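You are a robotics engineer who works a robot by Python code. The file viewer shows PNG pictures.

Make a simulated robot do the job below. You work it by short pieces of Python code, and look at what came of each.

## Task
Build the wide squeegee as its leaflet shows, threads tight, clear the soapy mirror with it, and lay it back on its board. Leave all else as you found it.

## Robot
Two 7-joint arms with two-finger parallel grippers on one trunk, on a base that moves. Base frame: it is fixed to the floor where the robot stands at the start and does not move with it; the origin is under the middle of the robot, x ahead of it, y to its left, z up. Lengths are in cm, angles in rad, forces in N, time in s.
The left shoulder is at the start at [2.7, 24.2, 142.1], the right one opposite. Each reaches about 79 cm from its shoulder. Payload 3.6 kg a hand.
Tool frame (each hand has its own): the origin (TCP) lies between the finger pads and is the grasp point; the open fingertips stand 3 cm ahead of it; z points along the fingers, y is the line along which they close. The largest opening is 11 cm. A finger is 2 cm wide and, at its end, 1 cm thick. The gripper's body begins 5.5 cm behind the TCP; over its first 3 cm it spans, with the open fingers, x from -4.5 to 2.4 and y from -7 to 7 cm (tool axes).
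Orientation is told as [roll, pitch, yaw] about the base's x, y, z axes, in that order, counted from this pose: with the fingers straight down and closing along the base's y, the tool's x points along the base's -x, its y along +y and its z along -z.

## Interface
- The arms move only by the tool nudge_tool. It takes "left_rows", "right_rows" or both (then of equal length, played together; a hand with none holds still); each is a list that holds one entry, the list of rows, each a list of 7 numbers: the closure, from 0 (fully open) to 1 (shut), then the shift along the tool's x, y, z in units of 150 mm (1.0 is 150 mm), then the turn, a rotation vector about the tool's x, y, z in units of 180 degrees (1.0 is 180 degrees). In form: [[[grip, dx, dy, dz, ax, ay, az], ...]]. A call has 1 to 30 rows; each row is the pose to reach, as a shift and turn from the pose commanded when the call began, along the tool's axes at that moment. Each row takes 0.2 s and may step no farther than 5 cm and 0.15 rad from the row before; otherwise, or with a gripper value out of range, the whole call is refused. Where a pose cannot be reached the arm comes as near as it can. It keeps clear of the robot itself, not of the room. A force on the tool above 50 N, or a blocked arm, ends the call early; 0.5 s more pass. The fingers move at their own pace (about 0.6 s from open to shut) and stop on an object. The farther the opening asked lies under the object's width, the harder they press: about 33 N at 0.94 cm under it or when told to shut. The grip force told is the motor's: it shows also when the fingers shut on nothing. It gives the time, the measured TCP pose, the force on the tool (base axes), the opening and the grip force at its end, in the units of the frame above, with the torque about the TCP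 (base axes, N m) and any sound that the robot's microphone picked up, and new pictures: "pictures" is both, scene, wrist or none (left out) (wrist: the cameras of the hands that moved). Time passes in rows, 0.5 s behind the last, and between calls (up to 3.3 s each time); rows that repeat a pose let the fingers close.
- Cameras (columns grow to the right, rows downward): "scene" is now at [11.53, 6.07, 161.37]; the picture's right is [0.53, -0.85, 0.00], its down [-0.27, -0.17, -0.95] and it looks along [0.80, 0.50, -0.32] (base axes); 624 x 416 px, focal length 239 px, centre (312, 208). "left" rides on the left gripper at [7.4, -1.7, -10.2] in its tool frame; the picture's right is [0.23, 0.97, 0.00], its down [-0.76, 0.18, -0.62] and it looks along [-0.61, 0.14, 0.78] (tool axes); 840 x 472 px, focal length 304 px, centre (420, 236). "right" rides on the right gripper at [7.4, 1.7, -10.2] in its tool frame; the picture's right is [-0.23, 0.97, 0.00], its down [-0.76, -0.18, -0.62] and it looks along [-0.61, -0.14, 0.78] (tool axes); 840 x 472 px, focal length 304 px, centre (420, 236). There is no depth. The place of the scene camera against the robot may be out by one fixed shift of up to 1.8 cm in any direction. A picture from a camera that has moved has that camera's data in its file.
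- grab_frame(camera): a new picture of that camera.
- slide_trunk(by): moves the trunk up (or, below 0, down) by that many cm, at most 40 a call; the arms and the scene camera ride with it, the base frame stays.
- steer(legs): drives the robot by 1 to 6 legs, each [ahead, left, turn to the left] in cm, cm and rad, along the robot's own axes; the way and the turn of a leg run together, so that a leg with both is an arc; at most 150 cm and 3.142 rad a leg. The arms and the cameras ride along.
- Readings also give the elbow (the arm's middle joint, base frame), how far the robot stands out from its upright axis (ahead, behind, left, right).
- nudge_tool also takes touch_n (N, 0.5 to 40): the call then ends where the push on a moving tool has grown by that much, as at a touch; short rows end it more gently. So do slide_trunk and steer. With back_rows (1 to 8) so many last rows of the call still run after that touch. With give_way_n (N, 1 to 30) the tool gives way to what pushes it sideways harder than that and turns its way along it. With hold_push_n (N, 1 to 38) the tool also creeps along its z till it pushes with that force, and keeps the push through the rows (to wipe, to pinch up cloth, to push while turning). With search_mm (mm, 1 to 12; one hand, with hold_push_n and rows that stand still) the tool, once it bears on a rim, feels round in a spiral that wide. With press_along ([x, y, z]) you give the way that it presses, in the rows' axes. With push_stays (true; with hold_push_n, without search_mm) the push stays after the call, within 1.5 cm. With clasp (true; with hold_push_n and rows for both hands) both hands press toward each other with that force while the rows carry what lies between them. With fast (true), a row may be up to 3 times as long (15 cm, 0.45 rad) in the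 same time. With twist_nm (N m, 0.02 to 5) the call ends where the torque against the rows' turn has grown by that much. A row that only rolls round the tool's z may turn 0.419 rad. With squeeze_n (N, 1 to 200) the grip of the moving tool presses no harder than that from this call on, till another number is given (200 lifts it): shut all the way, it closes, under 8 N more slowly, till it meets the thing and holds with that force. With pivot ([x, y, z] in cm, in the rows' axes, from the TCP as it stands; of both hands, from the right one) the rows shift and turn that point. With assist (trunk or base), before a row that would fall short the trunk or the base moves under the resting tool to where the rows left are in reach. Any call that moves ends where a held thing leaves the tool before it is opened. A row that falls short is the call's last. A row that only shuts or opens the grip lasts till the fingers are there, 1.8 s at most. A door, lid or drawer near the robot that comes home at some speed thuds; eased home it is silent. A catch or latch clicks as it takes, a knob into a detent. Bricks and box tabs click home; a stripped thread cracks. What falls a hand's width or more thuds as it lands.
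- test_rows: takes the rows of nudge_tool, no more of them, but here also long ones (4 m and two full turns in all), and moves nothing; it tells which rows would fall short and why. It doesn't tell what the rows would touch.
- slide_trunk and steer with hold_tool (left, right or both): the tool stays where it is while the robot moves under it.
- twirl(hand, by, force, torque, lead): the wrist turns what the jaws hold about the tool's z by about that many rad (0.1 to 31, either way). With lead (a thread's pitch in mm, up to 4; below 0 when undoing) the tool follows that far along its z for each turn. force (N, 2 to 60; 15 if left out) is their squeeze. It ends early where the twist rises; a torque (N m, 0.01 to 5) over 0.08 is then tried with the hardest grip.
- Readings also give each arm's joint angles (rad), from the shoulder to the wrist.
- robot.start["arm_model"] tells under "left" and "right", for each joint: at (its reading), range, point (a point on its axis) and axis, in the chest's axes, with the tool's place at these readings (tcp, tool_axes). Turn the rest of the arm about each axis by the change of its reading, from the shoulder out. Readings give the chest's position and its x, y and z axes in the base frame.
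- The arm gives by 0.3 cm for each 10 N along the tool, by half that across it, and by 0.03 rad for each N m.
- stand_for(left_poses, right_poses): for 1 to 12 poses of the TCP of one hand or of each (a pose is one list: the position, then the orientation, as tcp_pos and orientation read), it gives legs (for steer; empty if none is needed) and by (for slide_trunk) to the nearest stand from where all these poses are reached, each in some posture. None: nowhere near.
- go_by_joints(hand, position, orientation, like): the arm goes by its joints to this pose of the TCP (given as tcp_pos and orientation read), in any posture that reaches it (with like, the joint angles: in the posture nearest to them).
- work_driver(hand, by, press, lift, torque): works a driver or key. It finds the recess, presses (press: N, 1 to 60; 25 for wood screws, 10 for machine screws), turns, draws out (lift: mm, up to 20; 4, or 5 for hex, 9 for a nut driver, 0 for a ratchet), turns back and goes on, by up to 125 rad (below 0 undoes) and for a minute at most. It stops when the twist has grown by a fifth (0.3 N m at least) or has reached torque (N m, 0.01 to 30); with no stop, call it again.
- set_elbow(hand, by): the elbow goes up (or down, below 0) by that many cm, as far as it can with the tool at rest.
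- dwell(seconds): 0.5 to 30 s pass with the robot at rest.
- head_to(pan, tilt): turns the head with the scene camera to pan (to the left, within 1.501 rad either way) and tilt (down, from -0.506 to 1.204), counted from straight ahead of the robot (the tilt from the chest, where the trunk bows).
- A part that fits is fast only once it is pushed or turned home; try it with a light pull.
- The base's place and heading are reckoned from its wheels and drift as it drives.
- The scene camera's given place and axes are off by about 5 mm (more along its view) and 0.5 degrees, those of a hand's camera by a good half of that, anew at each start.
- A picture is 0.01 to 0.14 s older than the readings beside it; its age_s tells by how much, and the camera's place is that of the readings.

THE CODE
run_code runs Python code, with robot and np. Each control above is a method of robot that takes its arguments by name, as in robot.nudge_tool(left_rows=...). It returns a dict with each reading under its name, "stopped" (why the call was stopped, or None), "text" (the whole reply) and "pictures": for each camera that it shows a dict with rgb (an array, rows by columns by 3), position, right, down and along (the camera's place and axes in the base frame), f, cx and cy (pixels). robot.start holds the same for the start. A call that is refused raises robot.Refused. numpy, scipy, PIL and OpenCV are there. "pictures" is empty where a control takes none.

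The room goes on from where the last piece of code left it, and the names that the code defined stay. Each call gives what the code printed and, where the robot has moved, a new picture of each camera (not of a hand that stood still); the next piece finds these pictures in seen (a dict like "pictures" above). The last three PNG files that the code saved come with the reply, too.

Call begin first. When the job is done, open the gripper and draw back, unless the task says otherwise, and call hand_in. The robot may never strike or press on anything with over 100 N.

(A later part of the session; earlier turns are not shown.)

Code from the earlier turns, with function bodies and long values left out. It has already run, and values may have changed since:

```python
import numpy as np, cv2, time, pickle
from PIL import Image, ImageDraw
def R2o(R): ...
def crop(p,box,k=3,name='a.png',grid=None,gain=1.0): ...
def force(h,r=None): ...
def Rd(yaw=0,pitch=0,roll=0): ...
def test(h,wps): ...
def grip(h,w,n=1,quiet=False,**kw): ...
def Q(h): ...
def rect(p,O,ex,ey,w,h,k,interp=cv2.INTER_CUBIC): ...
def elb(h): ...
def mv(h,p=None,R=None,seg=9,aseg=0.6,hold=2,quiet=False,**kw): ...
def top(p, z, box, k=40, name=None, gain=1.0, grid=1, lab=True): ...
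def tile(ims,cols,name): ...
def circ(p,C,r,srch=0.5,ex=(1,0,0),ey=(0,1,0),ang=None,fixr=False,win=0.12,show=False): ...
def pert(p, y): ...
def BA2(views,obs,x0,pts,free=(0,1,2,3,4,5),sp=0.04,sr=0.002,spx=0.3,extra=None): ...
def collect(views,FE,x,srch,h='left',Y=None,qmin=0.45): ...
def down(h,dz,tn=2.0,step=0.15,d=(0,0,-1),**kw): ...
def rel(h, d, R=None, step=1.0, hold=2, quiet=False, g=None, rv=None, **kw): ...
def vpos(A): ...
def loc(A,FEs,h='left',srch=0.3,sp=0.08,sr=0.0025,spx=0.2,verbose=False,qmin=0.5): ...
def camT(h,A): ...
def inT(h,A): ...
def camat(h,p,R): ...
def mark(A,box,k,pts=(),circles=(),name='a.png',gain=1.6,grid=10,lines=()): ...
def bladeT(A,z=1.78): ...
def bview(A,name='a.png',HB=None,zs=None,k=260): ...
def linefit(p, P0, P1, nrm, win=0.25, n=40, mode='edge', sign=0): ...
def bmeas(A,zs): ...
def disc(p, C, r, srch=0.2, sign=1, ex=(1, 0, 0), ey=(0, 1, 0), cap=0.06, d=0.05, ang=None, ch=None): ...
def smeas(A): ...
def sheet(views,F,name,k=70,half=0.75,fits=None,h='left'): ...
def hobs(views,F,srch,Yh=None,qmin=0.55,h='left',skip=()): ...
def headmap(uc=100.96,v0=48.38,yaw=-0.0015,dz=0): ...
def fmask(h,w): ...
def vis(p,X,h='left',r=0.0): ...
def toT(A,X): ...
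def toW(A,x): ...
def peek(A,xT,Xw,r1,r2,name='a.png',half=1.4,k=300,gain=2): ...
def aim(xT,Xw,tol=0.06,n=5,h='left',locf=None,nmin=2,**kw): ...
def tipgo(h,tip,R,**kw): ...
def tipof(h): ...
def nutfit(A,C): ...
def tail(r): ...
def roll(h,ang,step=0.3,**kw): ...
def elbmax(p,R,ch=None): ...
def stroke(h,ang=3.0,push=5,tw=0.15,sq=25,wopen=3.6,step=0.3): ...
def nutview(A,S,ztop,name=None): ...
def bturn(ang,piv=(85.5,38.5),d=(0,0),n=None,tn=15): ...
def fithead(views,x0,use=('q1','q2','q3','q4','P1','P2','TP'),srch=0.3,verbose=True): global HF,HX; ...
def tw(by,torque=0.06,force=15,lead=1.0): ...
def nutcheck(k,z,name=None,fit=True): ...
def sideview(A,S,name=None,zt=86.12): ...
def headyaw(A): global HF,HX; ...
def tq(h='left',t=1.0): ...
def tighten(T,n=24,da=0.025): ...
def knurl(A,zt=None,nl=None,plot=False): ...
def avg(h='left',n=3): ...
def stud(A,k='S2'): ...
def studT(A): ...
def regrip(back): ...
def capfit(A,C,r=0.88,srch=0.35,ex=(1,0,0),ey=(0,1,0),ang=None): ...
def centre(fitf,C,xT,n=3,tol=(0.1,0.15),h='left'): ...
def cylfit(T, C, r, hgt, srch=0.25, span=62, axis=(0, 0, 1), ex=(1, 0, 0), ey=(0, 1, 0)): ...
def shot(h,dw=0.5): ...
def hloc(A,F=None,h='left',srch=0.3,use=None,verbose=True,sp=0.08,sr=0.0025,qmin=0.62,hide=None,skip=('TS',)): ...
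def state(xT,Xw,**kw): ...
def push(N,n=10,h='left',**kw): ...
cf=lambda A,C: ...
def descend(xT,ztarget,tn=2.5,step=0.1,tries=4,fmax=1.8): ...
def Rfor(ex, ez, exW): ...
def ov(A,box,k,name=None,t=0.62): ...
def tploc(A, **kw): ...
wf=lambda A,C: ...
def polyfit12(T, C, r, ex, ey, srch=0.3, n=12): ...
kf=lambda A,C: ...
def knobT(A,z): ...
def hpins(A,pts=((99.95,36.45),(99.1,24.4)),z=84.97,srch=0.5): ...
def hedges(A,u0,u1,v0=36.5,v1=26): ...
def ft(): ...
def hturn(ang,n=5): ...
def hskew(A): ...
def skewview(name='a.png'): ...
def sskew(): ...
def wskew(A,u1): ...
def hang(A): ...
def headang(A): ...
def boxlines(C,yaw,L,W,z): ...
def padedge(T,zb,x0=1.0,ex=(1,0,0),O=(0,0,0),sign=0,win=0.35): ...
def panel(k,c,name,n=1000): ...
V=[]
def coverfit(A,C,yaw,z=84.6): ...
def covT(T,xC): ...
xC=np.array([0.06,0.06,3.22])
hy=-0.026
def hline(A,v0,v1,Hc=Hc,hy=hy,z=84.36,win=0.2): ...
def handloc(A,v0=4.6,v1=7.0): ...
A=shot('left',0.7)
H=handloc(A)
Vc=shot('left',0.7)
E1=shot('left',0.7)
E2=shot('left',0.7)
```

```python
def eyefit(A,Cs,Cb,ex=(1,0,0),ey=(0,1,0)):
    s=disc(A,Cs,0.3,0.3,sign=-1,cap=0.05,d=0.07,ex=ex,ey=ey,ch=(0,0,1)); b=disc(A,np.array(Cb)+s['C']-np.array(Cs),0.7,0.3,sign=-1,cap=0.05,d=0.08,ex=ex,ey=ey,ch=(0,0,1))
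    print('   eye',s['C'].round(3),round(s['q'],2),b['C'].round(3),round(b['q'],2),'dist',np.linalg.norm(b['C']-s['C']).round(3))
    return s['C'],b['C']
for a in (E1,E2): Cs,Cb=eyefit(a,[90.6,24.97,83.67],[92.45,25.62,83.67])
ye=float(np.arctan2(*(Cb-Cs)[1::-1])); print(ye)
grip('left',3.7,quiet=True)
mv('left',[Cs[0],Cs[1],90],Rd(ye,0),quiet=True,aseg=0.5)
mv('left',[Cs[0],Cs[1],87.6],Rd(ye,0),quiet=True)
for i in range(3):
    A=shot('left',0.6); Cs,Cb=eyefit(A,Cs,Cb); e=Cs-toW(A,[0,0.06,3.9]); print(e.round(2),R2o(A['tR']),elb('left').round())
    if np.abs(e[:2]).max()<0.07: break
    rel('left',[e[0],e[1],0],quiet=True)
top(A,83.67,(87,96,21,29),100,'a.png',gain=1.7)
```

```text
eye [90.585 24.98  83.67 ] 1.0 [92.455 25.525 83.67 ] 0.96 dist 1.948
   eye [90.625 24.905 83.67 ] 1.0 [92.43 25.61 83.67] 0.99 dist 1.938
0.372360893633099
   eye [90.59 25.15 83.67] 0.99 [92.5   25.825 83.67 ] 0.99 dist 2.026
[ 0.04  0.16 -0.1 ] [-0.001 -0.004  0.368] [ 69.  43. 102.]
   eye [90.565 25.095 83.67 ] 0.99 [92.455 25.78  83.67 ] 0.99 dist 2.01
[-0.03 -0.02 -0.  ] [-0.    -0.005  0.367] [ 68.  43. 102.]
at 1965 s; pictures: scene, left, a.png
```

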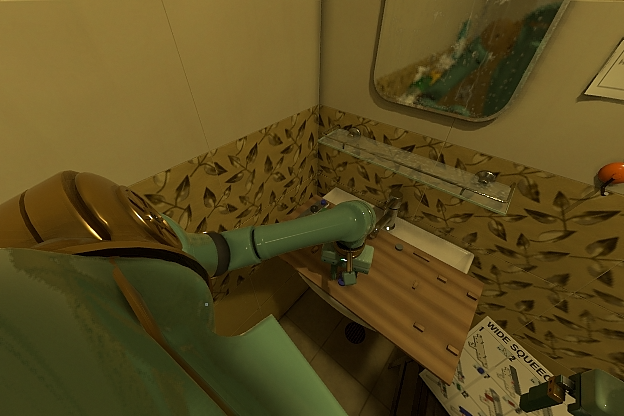

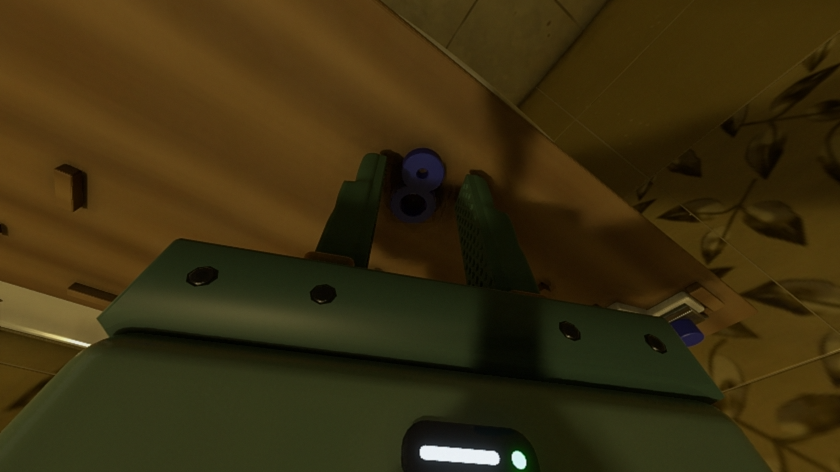

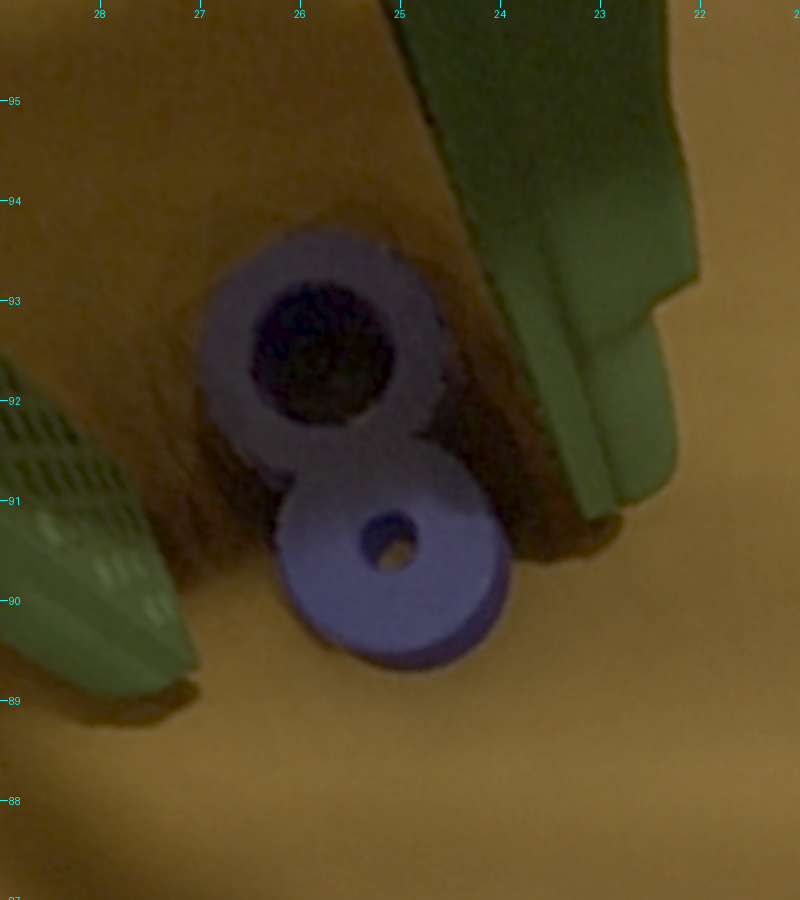

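```python
Cs[2]=Cb[2]=83.5
Cs,Cb=eyefit(A,Cs,Cb); ye=float(np.arctan2(*(Cb-Cs)[1::-1])); e=Cs-toW(A,[0,0.06,4.1]); print(e,ye)
rel('left',[e[0],e[1],0],rv=[0,0,0.345-R2o(A['tR'])[2]],quiet=True)
r=down('left',1.4,tn=3,step=0.25)
if not r['stopped']: r=down('left',0.6,tn=2.5,step=0.1)
zt=shot('left')['tp'][2]; print(zt,force('left').round(1))
rel('left',[0,0,0.18],quiet=True)
grip('left',0,n=8,squeeze_n=12)
Ae=shot('left'); Cs,Cb=eyefit(Ae,Cs,Cb); xs_,xb_=toT(Ae,Cs),toT(Ae,Cb); print(xs_,xb_,Ae['tp'])
rel('left',[0,0,3.5],quiet=True)
A=shot('left'); T=inT('left',A); xs_,xb_=eyefit(T,xs_,xb_)
im=Image.fromarray(np.clip(255*(rect(T,(2.5,-3,xs_[2]),(0,1,0),(-1,0,0),6,7,130)/255.)**0.5,0,255).astype(np.uint8)); im.save('a.png')
```

```text
eye [90.64 25.15 83.5 ] 0.99 [92.55 25.84 83.5 ] 0.99 dist 2.031
[0.04  0.038 0.028] 0.34666751488994235
t=1967.0 stop=None
  left: p=[90.49 25.05 86.12] o=[-0.    -0.001  0.35 ] F=[ 0.4  0.1 -0.2] M=[ 0.01 -0.    0.  ] w=3.65 ff=0.0 el=[ 68.  43. 102.]
t=1968.4 stop=stopped in row 5 (left hand): the force on the tool changed by as much as was asked; the commanded pose now lies on the row's line, as far along as the tool got
  left: p=[90.65 25.05 85.91] o=[-0.    -0.001  0.35 ] F=[-1.2  0.8  1.4] M=[-0.03  0.   -0.04] w=3.65 ff=0.1 el=[ 68.  42. 101.]
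85.82979043165047 [-0.3 -1.1  0.8]
t=1972.4 stop=None
  left: p=[90.71 25.03 86.18] o=[-0.001  0.     0.35 ] F=[-1.   1.1  0.7] M=[ 0.02 -0.03  0.02] w=2.12 ff=10.2 el=[ 67.  43. 102.]
   eye [90.775 25.21  83.5  ] 0.87 [92.605 25.855 83.5  ] 0.89 dist 1.94
[-0.164  0.112  2.571] [-2.104  0.091  2.573] [90.657 25.05  86.071]
   eye [-0.169  0.042  2.571] 0.8 [-2.159  0.116  2.573] 0.84 dist 1.992
at 1975 s; pictures: scene, left, a.png
```

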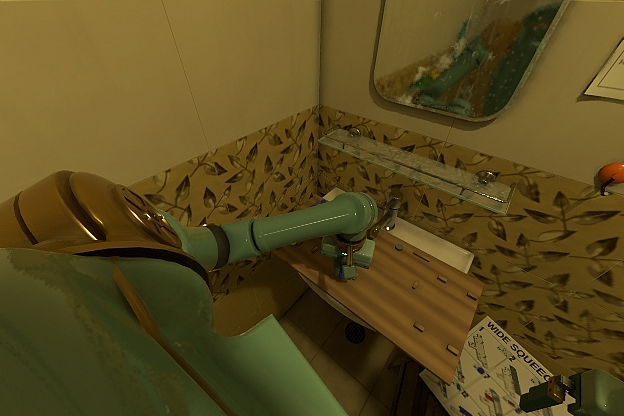

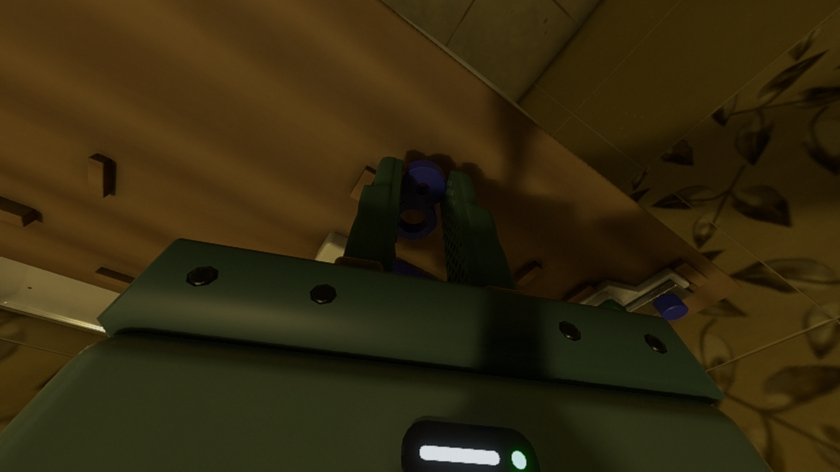

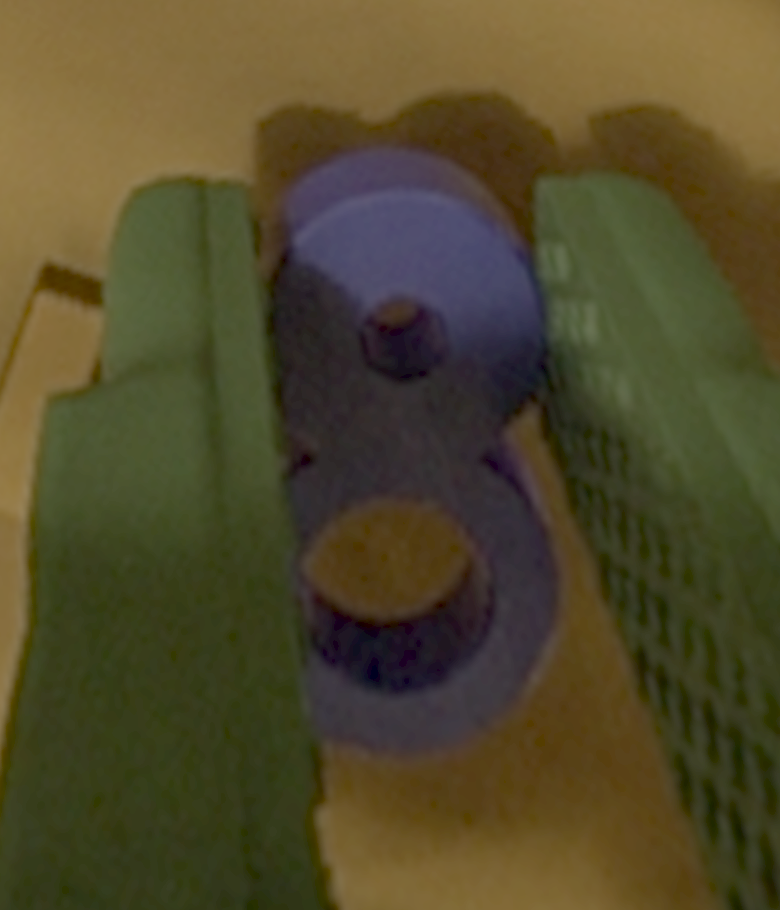

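```python
xE=np.array([-0.04,0.085,3.17])
Re=Rd(-np.pi/2+hy,0)
mv('left',[92,24,91],None,quiet=True)
mv('left',[99.9,19.0,90.5],Re,quiet=True,aseg=0.5); G1=shot('left',0.7)
mv('left',[99.9,24.4,91.0],Re,quiet=True); G2=shot('left',0.7)
tile([top(a,85.1,(97.5,102.5,22,28),130,None,gain=1.6) for a in(G1,G2)],2,'a.png'); print(G1['position'],G2['position'])
```

```text
[ 98.284  26.015 100.63 ] [ 98.393  31.348 101.372]
at 1983 s; pictures: scene, left, a.png
```

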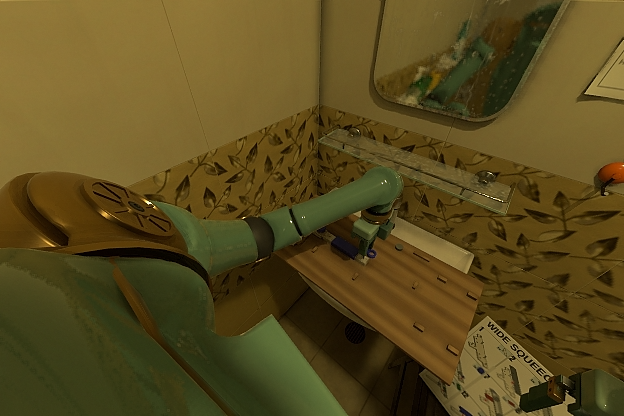

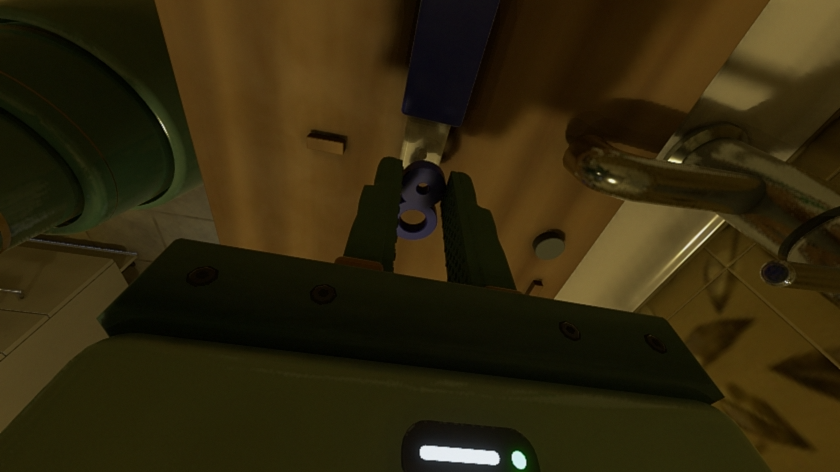

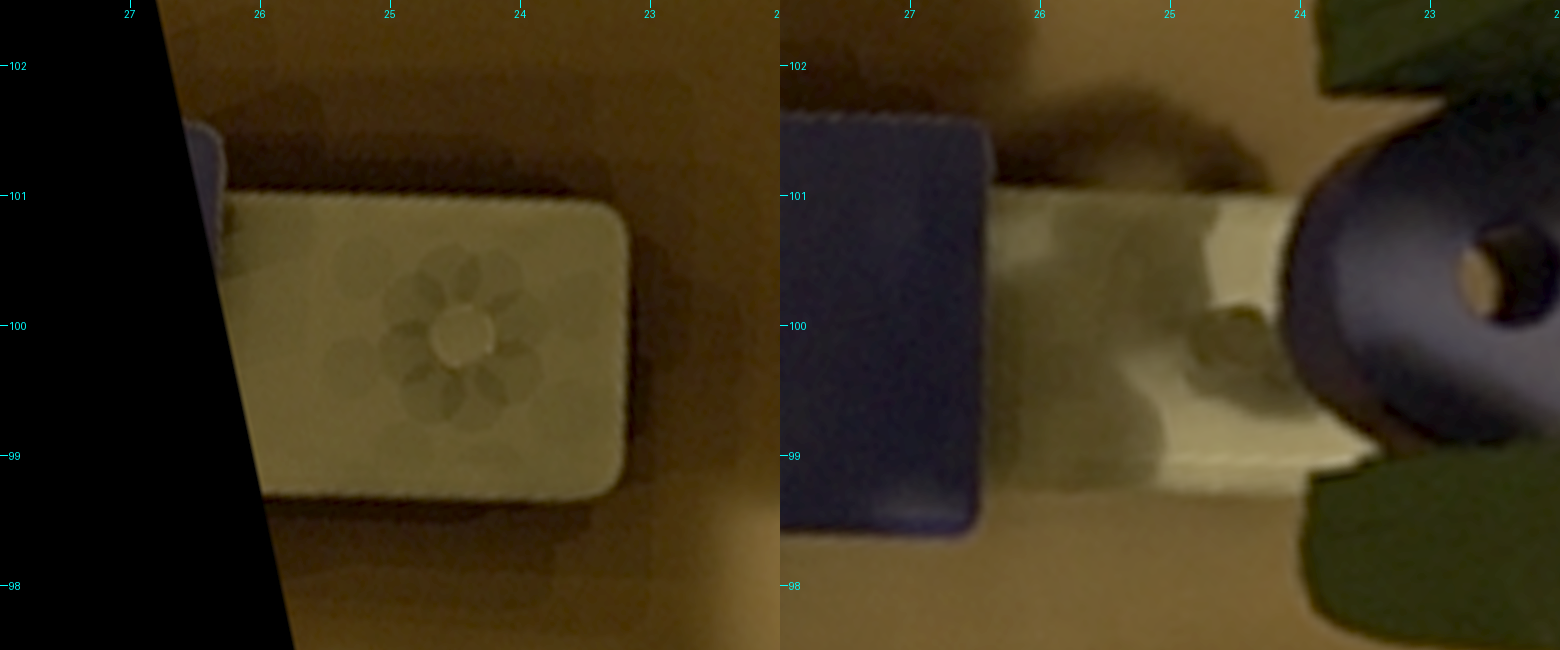

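```python
exh=np.array([np.cos(hy),np.sin(hy),0]); eyh=np.array([-np.sin(hy),np.cos(hy),0])
def covend(A,C,sgn=1,verbose=True):
    # C: middle of the cover's end edge (top); sgn=1: cover runs toward +v from there
    C=np.array(C,float)
    xe,qe=linefit(A,C-1.0*exh,C+1.0*exh,eyh,win=0.3,sign=-sgn)
    xl,ql=linefit(A,C+1.6*exh+0.5*sgn*eyh,C+1.6*exh+3.0*sgn*eyh,exh,win=0.3,sign=1); xr,qr=linefit(A,C-1.6*exh+0.5*sgn*eyh,C-1.6*exh+3.0*sgn*eyh,exh,win=0.3,sign=-1)
    if verbose: print('   covend',xe.round(2),qe,xl.round(2),ql,xr.round(2),qr)
    return C+eyh*xe.mean()+exh*(xl.mean()+xr.mean())/2
mv('left',[99.9,22.3,89.2],Re,quiet=True); G3=shot('left',0.7)
for a in (G2,G3,Vc): print(covend(a,[100.0,26.38,85.08]))
Ce=covend(G3,[100.0,26.38,85.08]); Pe=Ce-1.88*eyh; Pe[2]=85.1
im=top(G3,85.1,(97.5,102.5,22,28),180,None,gain=1.6); d=ImageDraw.Draw(im); X,Y=(28-Pe[1])*180,(102.5-Pe[0])*180; d.ellipse([X-42,Y-42,X+42,Y+42],outline=(255,0,0)); im.save('a.png'); print(Pe)
```

```text
covend [0.05 0.05] 1.0 [-0.07 -0.08] 1.0 [-0.05 -0.04] 0.775
[99.939 26.43  85.08 ]
   covend [-0.09 -0.08] 0.975 [-0.13 -0.13] 1.0 [-0.07 -0.08] 0.825
[99.896 26.298 85.08 ]
   covend [0.02 0.03] 1.0 [0.06 0.04] 1.0 [0.04 0.03] 1.0
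[100.044  26.403  85.08 ]
   covend [-0.09 -0.08] 0.975 [-0.13 -0.13] 1.0 [-0.07 -0.08] 0.825
[99.847 24.419 85.1  ]
at 1984 s; pictures: scene, left, a.png
```

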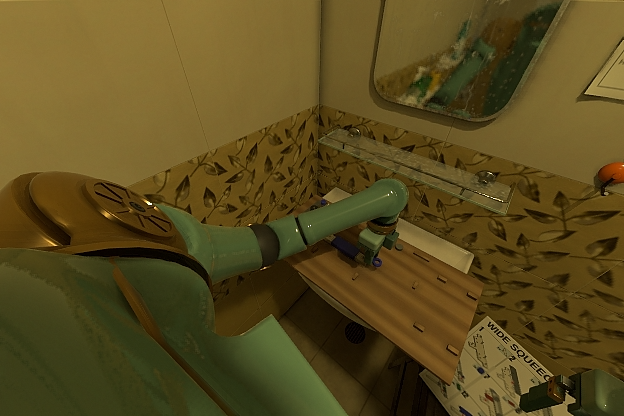

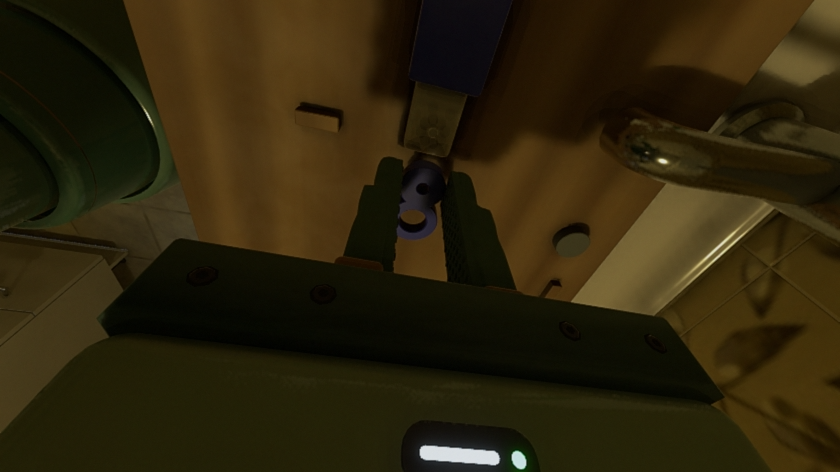

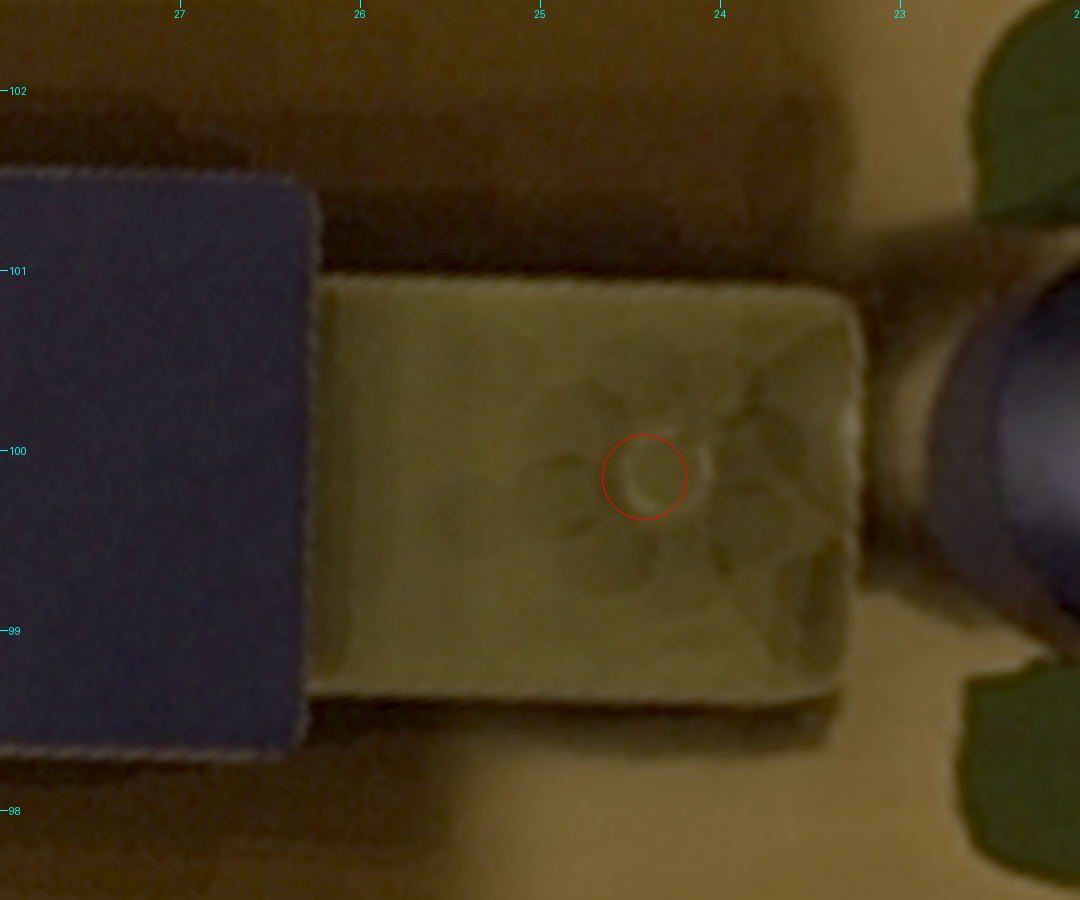

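```python
def aimc(xT,C0,off,zt,sgn=1,tol=0.035,n=5):
    cum=np.zeros(3); need=[]
    for it in range(n+1):
        A=shot('left',0.6); C=covend(A,C0,sgn); P=C+off; P[2]=zt
        e=P-toW(A,xT); need.append(cum+e); m=np.mean(need,0)-cum; print('  err',e.round(3),'mean',m.round(3),R2o(A['tR']))
        if it>=1 and np.abs(e[:2]).max()<tol*1.3 and np.abs(m[:2]).max()<tol and abs(m[2])<0.15: break
        if it==n or np.abs(e).max()>0.9: break
        if np.abs(e).max()>0.3: need=[]
        rel('left',m,quiet=True); cum+=m
    return A,e,P
Pe=np.array([99.88,24.42,85.27])
mv('left',Pe+np.array([0,0,0.5])-Re@xE,Re,quiet=True)
A,e,Pe_=aimc(xE,[99.92,26.36,85.08],-1.94*eyh+0.01*exh,85.55)
if np.abs(e[:2]).max()<0.07: descend(xE,84.45,tn=2.5)
A=shot('left',0.6); C=covend(A,[99.92,26.36,85.08]); print('at',(toW(A,xE)-(C-1.94*eyh)).round(3),toW(A,xE)[2],force('left').round(1))
crop(A,(340,60,510,270),4.5,'a.png',gain=1.9)
```

```text
covend [0.01 0.03] 1.0 [-0.04 -0.04] 1.0 [0.01 0.03] 1.0
  err [ 0.012 -0.062 -0.205] mean [ 0.012 -0.062 -0.205] [ 0.003  0.007 -1.595]
   covend [0.09 0.08] 0.975 [-0.09 -0.1 ] 1.0 [-0.03 -0.01] 1.0
  err [-0.023 -0.047  0.104] mean [-0.011 -0.024  0.052] [ 0.003  0.008 -1.595]
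   covend [0.08 0.08] 0.975 [-0.09 -0.1 ] 1.0 [-0.03 -0.  ] 0.975
  err [-0.063 -0.044  0.05 ] mean [-0.021 -0.015  0.017] [ 0.003  0.007 -1.595]
   covend [0.08 0.09] 0.95 [-0.09 -0.09] 1.0 [-0.03  0.  ] 0.95
  err [-0.062 -0.046  0.054] mean [-0.016 -0.012  0.013] [ 0.003  0.008 -1.595]
   covend [0.09 0.09] 0.925 [-0.09 -0.09] 0.975 [-0.03 -0.  ] 1.0
  err [-0.063 -0.045  0.054] mean [-0.013 -0.009  0.011] [ 0.003  0.008 -1.595]
   covend [0.03 0.04] 1.0 [-0.08 -0.09] 1.0 [-0.05 -0.02] 0.975
  err [-0.014 -0.011 -0.106] mean [-0.002 -0.002 -0.018] [ 0.003  0.007 -1.595]
t=1994.2 stop=stopped in row 8 (left hand): the force on the tool changed by as much as was asked; the commanded pose now lies on the row's line, as far along as the tool got
  left: p=[99.86 24.68 88.12] o=[ 0.004  0.008 -1.595] F=[ 1.   0.1 -0.5] M=[-0.01 -0.03 -0.03] w=2.12 ff=9.5 el=[ 74.  38. 103.]
   mean F [ 0.1  0.2 -0. ]
t=1996.1 stop=stopped in row 3 (left hand): the force on the tool changed by as much as was asked; the commanded pose now lies on the row's line, as far along as the tool got
  left: p=[99.81 24.58 88.14] o=[ 0.004  0.008 -1.593] F=[-0.4 -0.1  1.3] M=[-0.02 -0.03 -0.03] w=2.12 ff=9.5 el=[ 75.  38. 103.]
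   mean F [-0.  -0.4  0.5]
t=1997.9 stop=stopped in row 3 (left hand): the force on the tool changed by as much as was asked; the commanded pose now lies on the row's line, as far along as the tool got
  left: p=[99.92 24.5  88.13] o=[ 0.004  0.008 -1.593] F=[-0.9 -0.9  0.9] M=[-0.04 -0.01  0.  ] w=2.12 ff=9.6 el=[ 75.  38. 103.]
   mean F [-0.1 -0.6  0.7]
t=1999.8 stop=stopped in row 3 (left hand): the force on the tool changed by as much as was asked; the commanded pose now lies on the row's line, as far along as the tool got
  left: p=[99.83 24.54 88.16] o=[ 0.004  0.008 -1.593] F=[-0.3  0.1  2. ] M=[-0.02 -0.   -0.01] w=2.12 ff=10.0 el=[ 75.  38. 103.]
   mean F [-0.  -0.   1.2]
  part z 84.99
   covend [0.11 0.12] 0.9 [-0.07 -0.08] 1.0 [0.   0.01] 1.0
at [ 0.068 -0.038 -0.13 ] 84.95003445184368 [ 0.4 -0.5  0.2]
at 2001 s; pictures: scene, left, a.png
```

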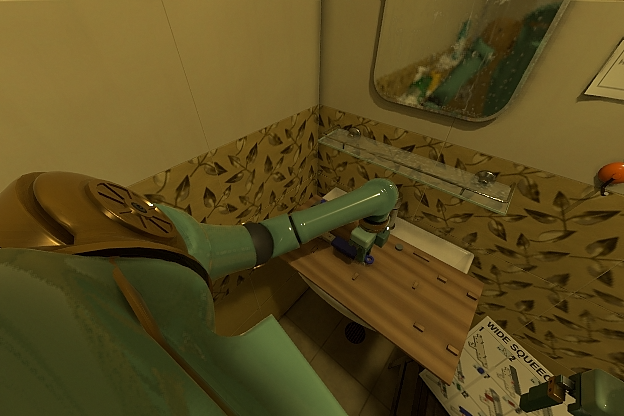

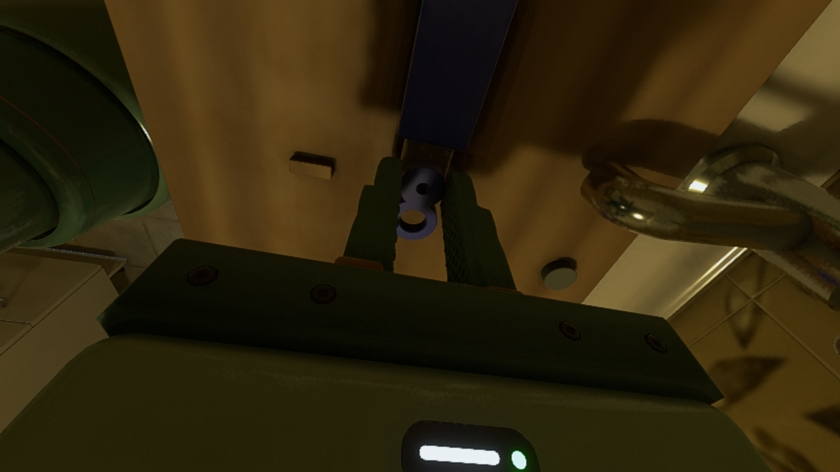

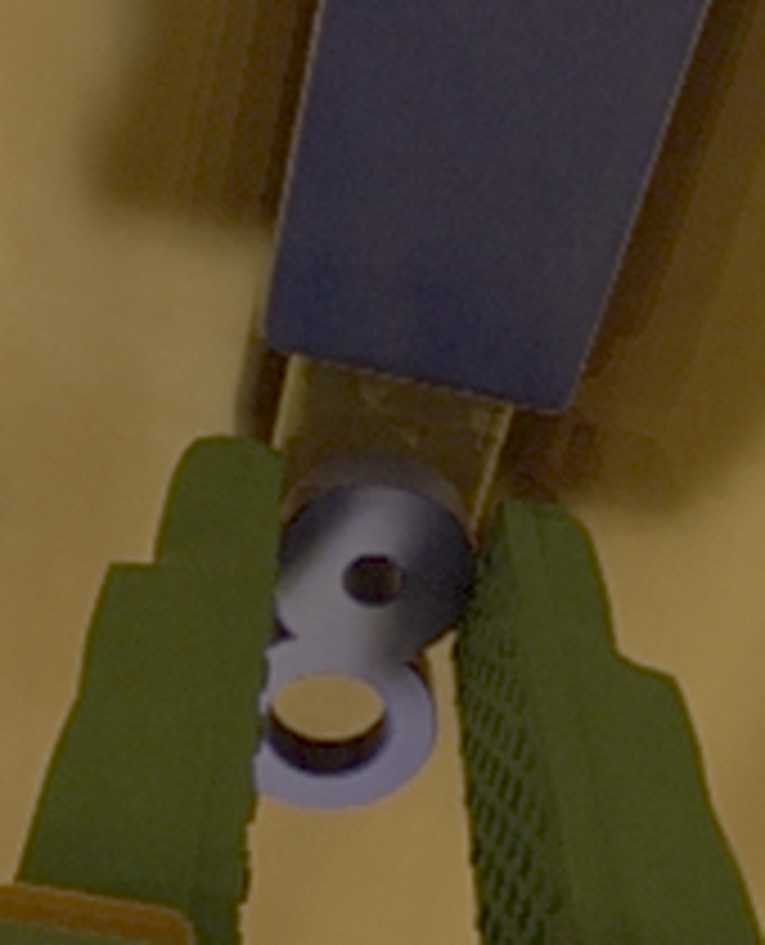

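```python
views={'E1':E1,'E2':E2,'Vc':Vc,'G1':G1,'G3':G3,'V0':V[0],'V1':V[1],'V2':V[2]}
ims=[]
for k,a in views.items():
    im=top(a,85.0,(98.2,101.8,22.6,26.8),110,None,gain=1.6); ImageDraw.Draw(im).text((40,380),k+' '+str(a['position'].round(1)),fill=(255,255,255)); ims.append(im)
tile(ims,4,'a.png')
```

```text
at 2001 s; pictures: a.png
```

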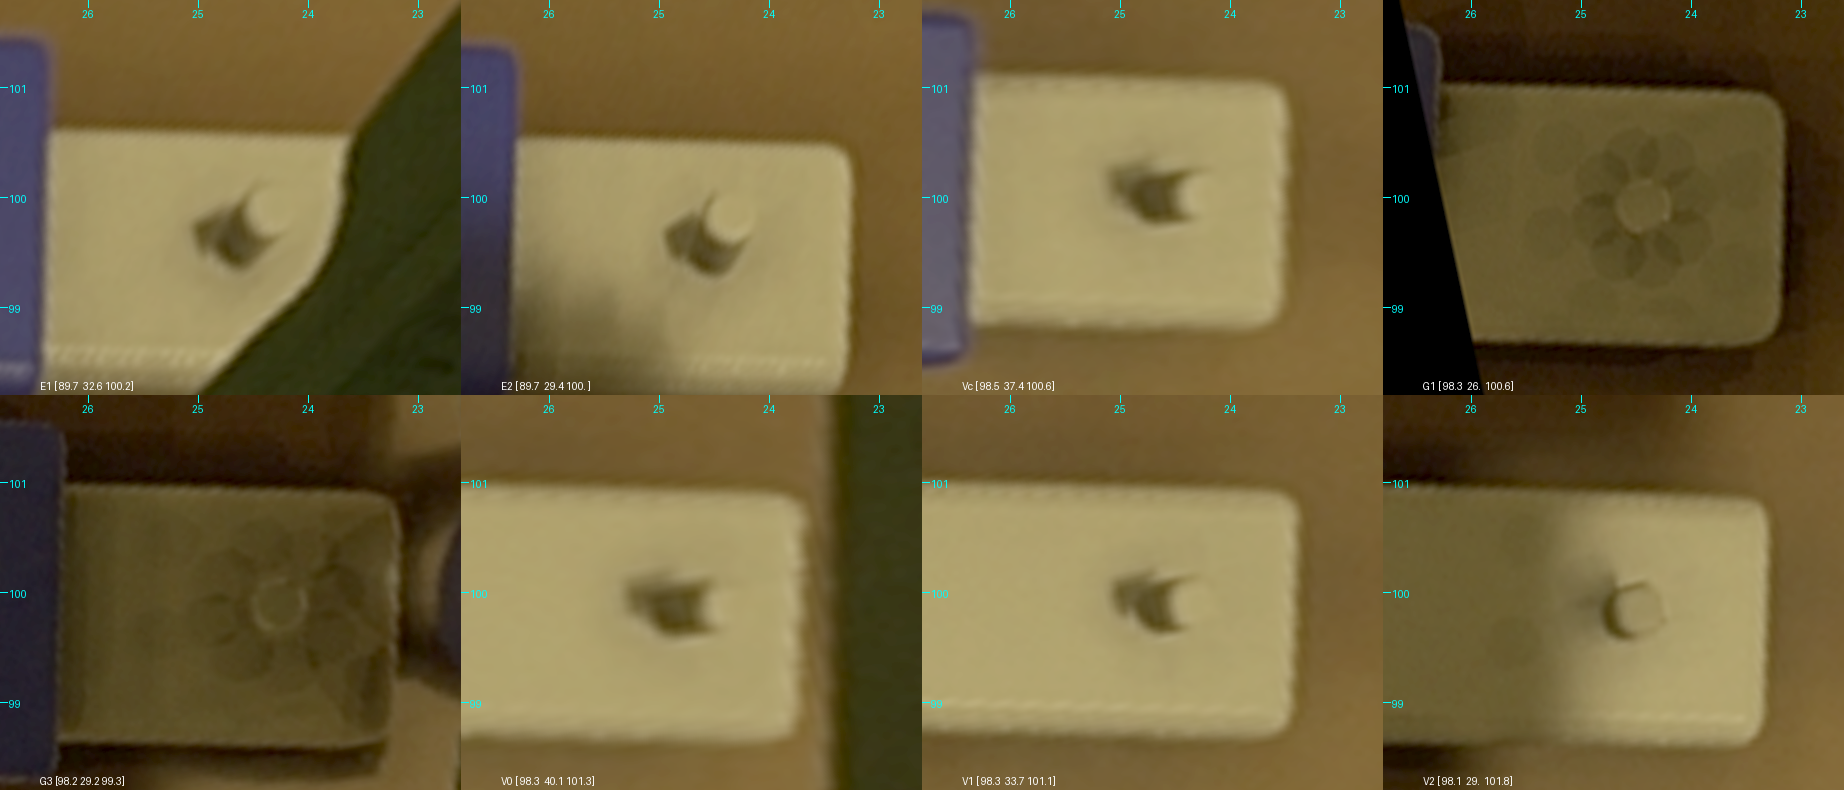

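```python
rel('left',[-0.02,-0.09,0.3],quiet=True)
offE=-2.07*eyh+0.035*exh
A,e,Pe_=aimc(xE,[99.88,26.42,85.08],offE,85.25,n=3)
if np.abs(e[:2]).max()<0.07: descend(xE,84.35,tn=2.5,tries=3)
A=shot('left',0.6); C=covend(A,[99.88,26.42,85.08]); print('at',(toW(A,xE)-(C+offE)).round(3),toW(A,xE)[2],force('left').round(1))
crop(A,(340,60,510,270),4.5,'a.png',gain=1.9)
```

```text
covend [0.   0.02] 0.9 [ 0.   -0.01] 1.0 [0.05 0.06] 1.0
  err [ 0.028 -0.095 -0.094] mean [ 0.028 -0.095 -0.094] [ 0.003  0.008 -1.595]
   covend [0.03 0.03] 0.95 [-0.01 -0.02] 1.0 [0.06 0.06] 1.0
  err [-0.02   0.063  0.04 ] mean [-0.01   0.031  0.02 ] [ 0.003  0.007 -1.595]
   covend [0.03 0.04] 0.925 [-0.01 -0.03] 1.0 [0.06 0.06] 1.0
  err [-0.021  0.06   0.043] mean [-0.007  0.02   0.014] [ 0.003  0.008 -1.595]
   covend [0.15 0.16] 0.95 [0.1  0.08] 0.95 [0.16 0.17] 1.0
  err [ 0.003 -0.008  0.007] mean [ 0.001 -0.002  0.002] [ 0.002  0.008 -1.595]
t=2008.3 stop=None heard=snap
  left: p=[99.81 24.35 87.61] o=[ 0.004  0.01  -1.593] F=[-0.1  0.9  1. ] M=[ 0.03 -0.    0.01] w=2.12 ff=9.9 el=[ 74.  38. 103.]
  heard snap
  part z 84.44
   covend [0.03 0.03] 0.975 [0.02 0.02] 1.0 [0.1  0.09] 1.0
at [ 0.029 -0.062 -0.672] 84.40813932806283 [-0.1  0.6  2.1]
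at 2009 s; pictures: scene, left, a.png
```

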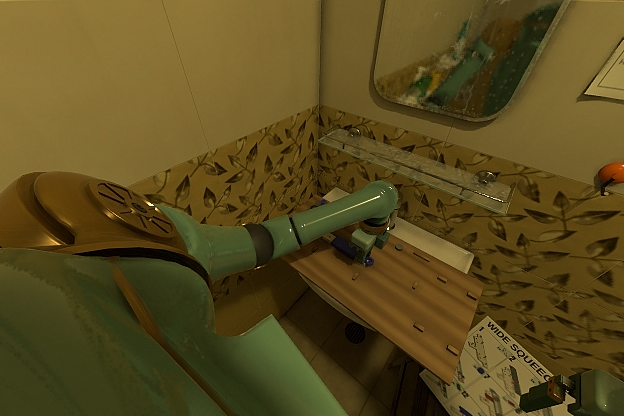

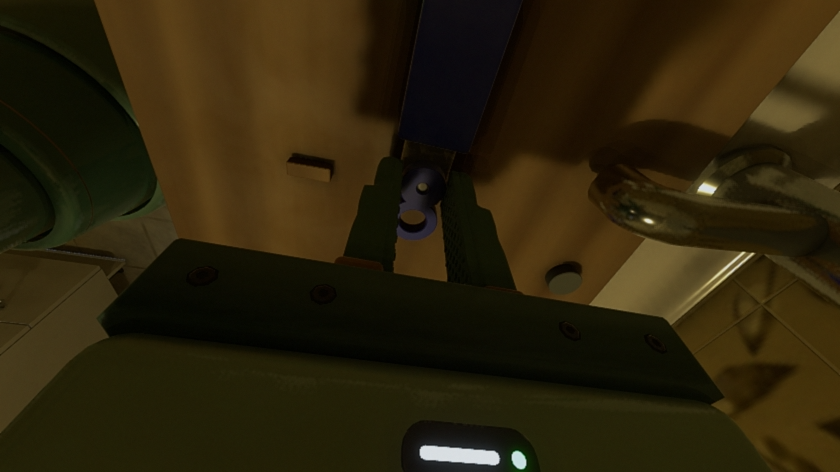

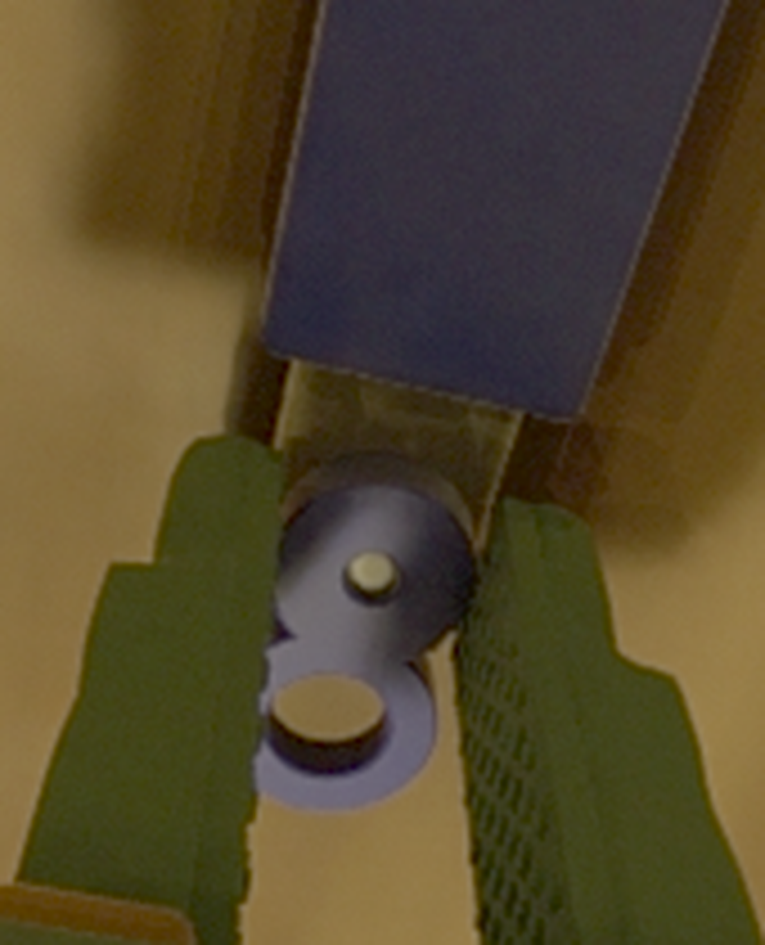

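```python
push(7,6)
rel('left',[0,0,0.2],quiet=True)
grip('left',3.6,squeeze_n=200,quiet=True)
rel('left',[0,0,4.0],quiet=True)
Ve=shot('left'); top(Ve,85.15,(96,104,19,30),80,'b.png',gain=1.6)
Rt=Rd(0.6,-0.3)
test('left',[([101,17,92],Rd(-0.5,-0.15)),([103,15,92],Rt),([110.1,18.4,86.3],Rt)])
mv('left',[100,19,92.5],Rd(-0.5,-0.15),quiet=True,aseg=0.5)
mv('left',[103,15,92],Rt,quiet=True,aseg=0.5)
mv('left',[108,17,89.5],Rt,seg=3); print(Q('left'))
A=shot('left',0.6); top(A,83.7,(107,115,14,24),90,'a.png',gain=1.7)
```

```text
t=2010.3 stop=None
  left: p=[99.82 24.34 87.58] o=[ 0.004  0.008 -1.595] F=[-0.5  0.1  5.5] M=[-0.04 -0.01  0.03] w=2.12 ff=10.0 el=[ 74.  38. 103.]
  right: p=[ 85.13 -16.05  98.01] o=[-0.002  0.002 -0.   ] F=[ 0.3  0.1 -0.1] M=[ 0.01 -0.01 -0.01] w=10.59 ff=0.0 el=[ 70. -41. 115.]
left joints allow a turn about the tool's z of: [2.618, -4.014]
every row is in reach
t=2022.0 stop=None
  left: p=[108.19  16.93  89.51] o=[ 0.003 -0.293  0.603] F=[-0.1  0.   0.3] M=[ 0.   -0.02  0.01] w=3.62 ff=0.0 el=[ 79.  28. 104.]
[ 0.766  0.176 -0.504  1.236  0.86  -2.039  1.808]
at 2023 s; pictures: scene, left, b.png, a.png
```

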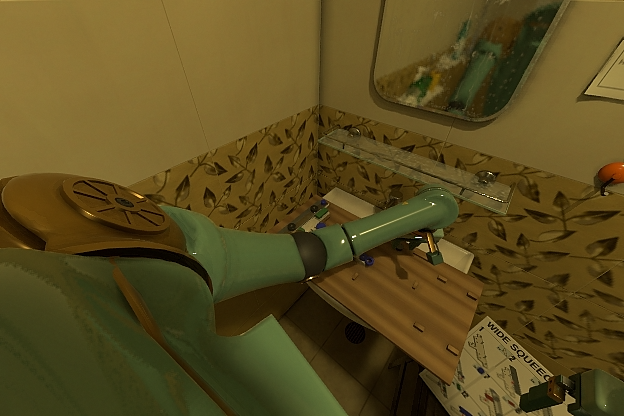

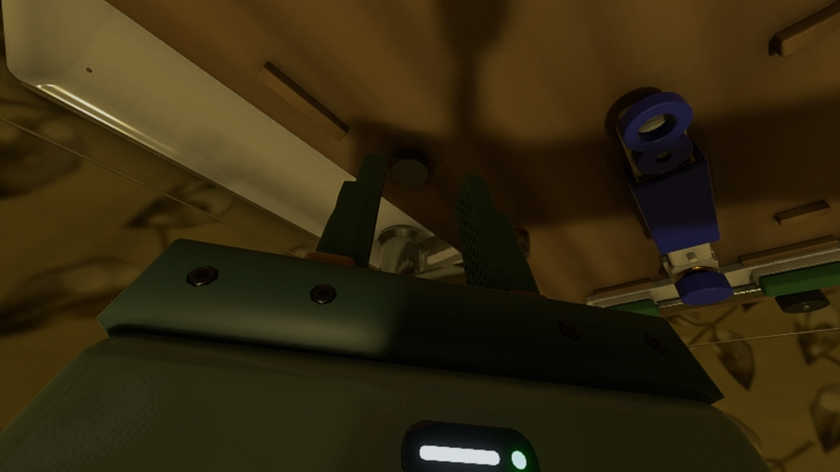

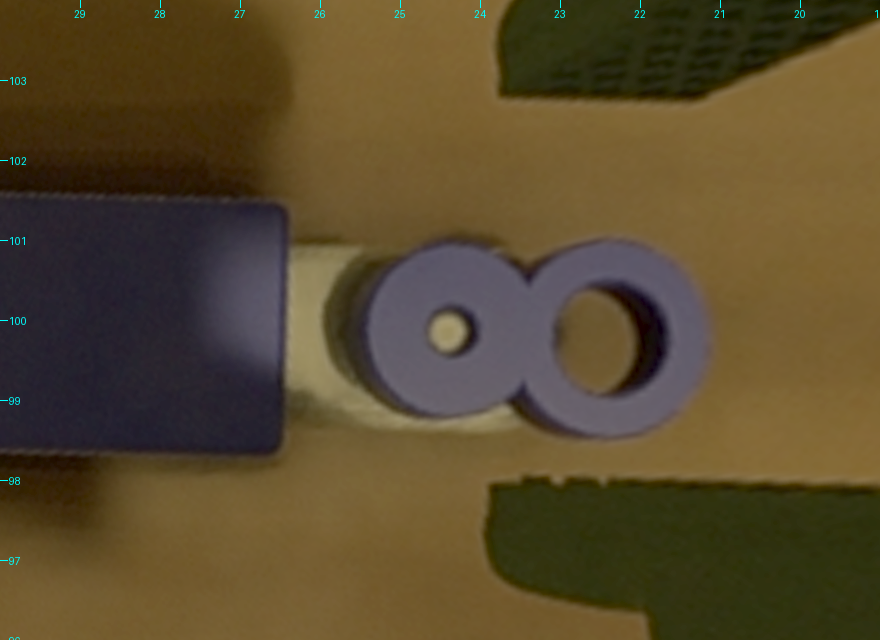

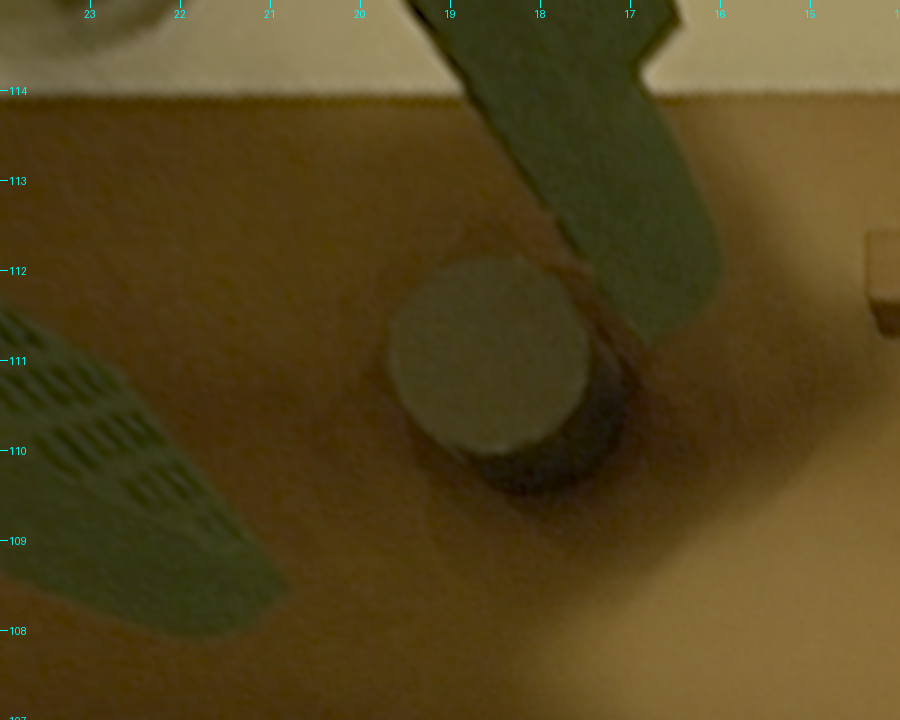

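```python
def dfit(A,C,r=1.09):
    f=circ(A,C,r,srch=0.3,fixr=True,win=0.1); print('   disc',f['C'].round(3),f['q']); return f['C']
Cd=dfit(A,[111.1,18.6,83.6])
xD=np.array([0.3,0.06,2.7])
mv('left',Cd+np.array([0,0,1.6])-Rt@xD,Rt,seg=3)
for i in range(3):
    A=shot('left',0.6); Cd=dfit(A,Cd); e=Cd-toW(A,xD); print(e.round(2))
    if np.abs(e[:2]).max()<0.1: break
    rel('left',[e[0],e[1],0],quiet=True)
top(A,83.6,(107,115,14,24),90,'a.png',gain=1.7)
```

```text
disc [111.109  18.609  83.6  ] 0.5208333333333334
t=2024.1 stop=None
  left: p=[110.71  18.19  87.82] o=[ 0.004 -0.302  0.601] F=[-0.7 -0.5 -0.1] M=[0.   0.   0.03] w=3.62 ff=0.0 el=[ 80.  28. 106.]
   disc [111.048  18.49   83.6  ] 0.4375
[-0.07 -0.06 -1.54]
at 2025 s; pictures: scene, left, a.png
```

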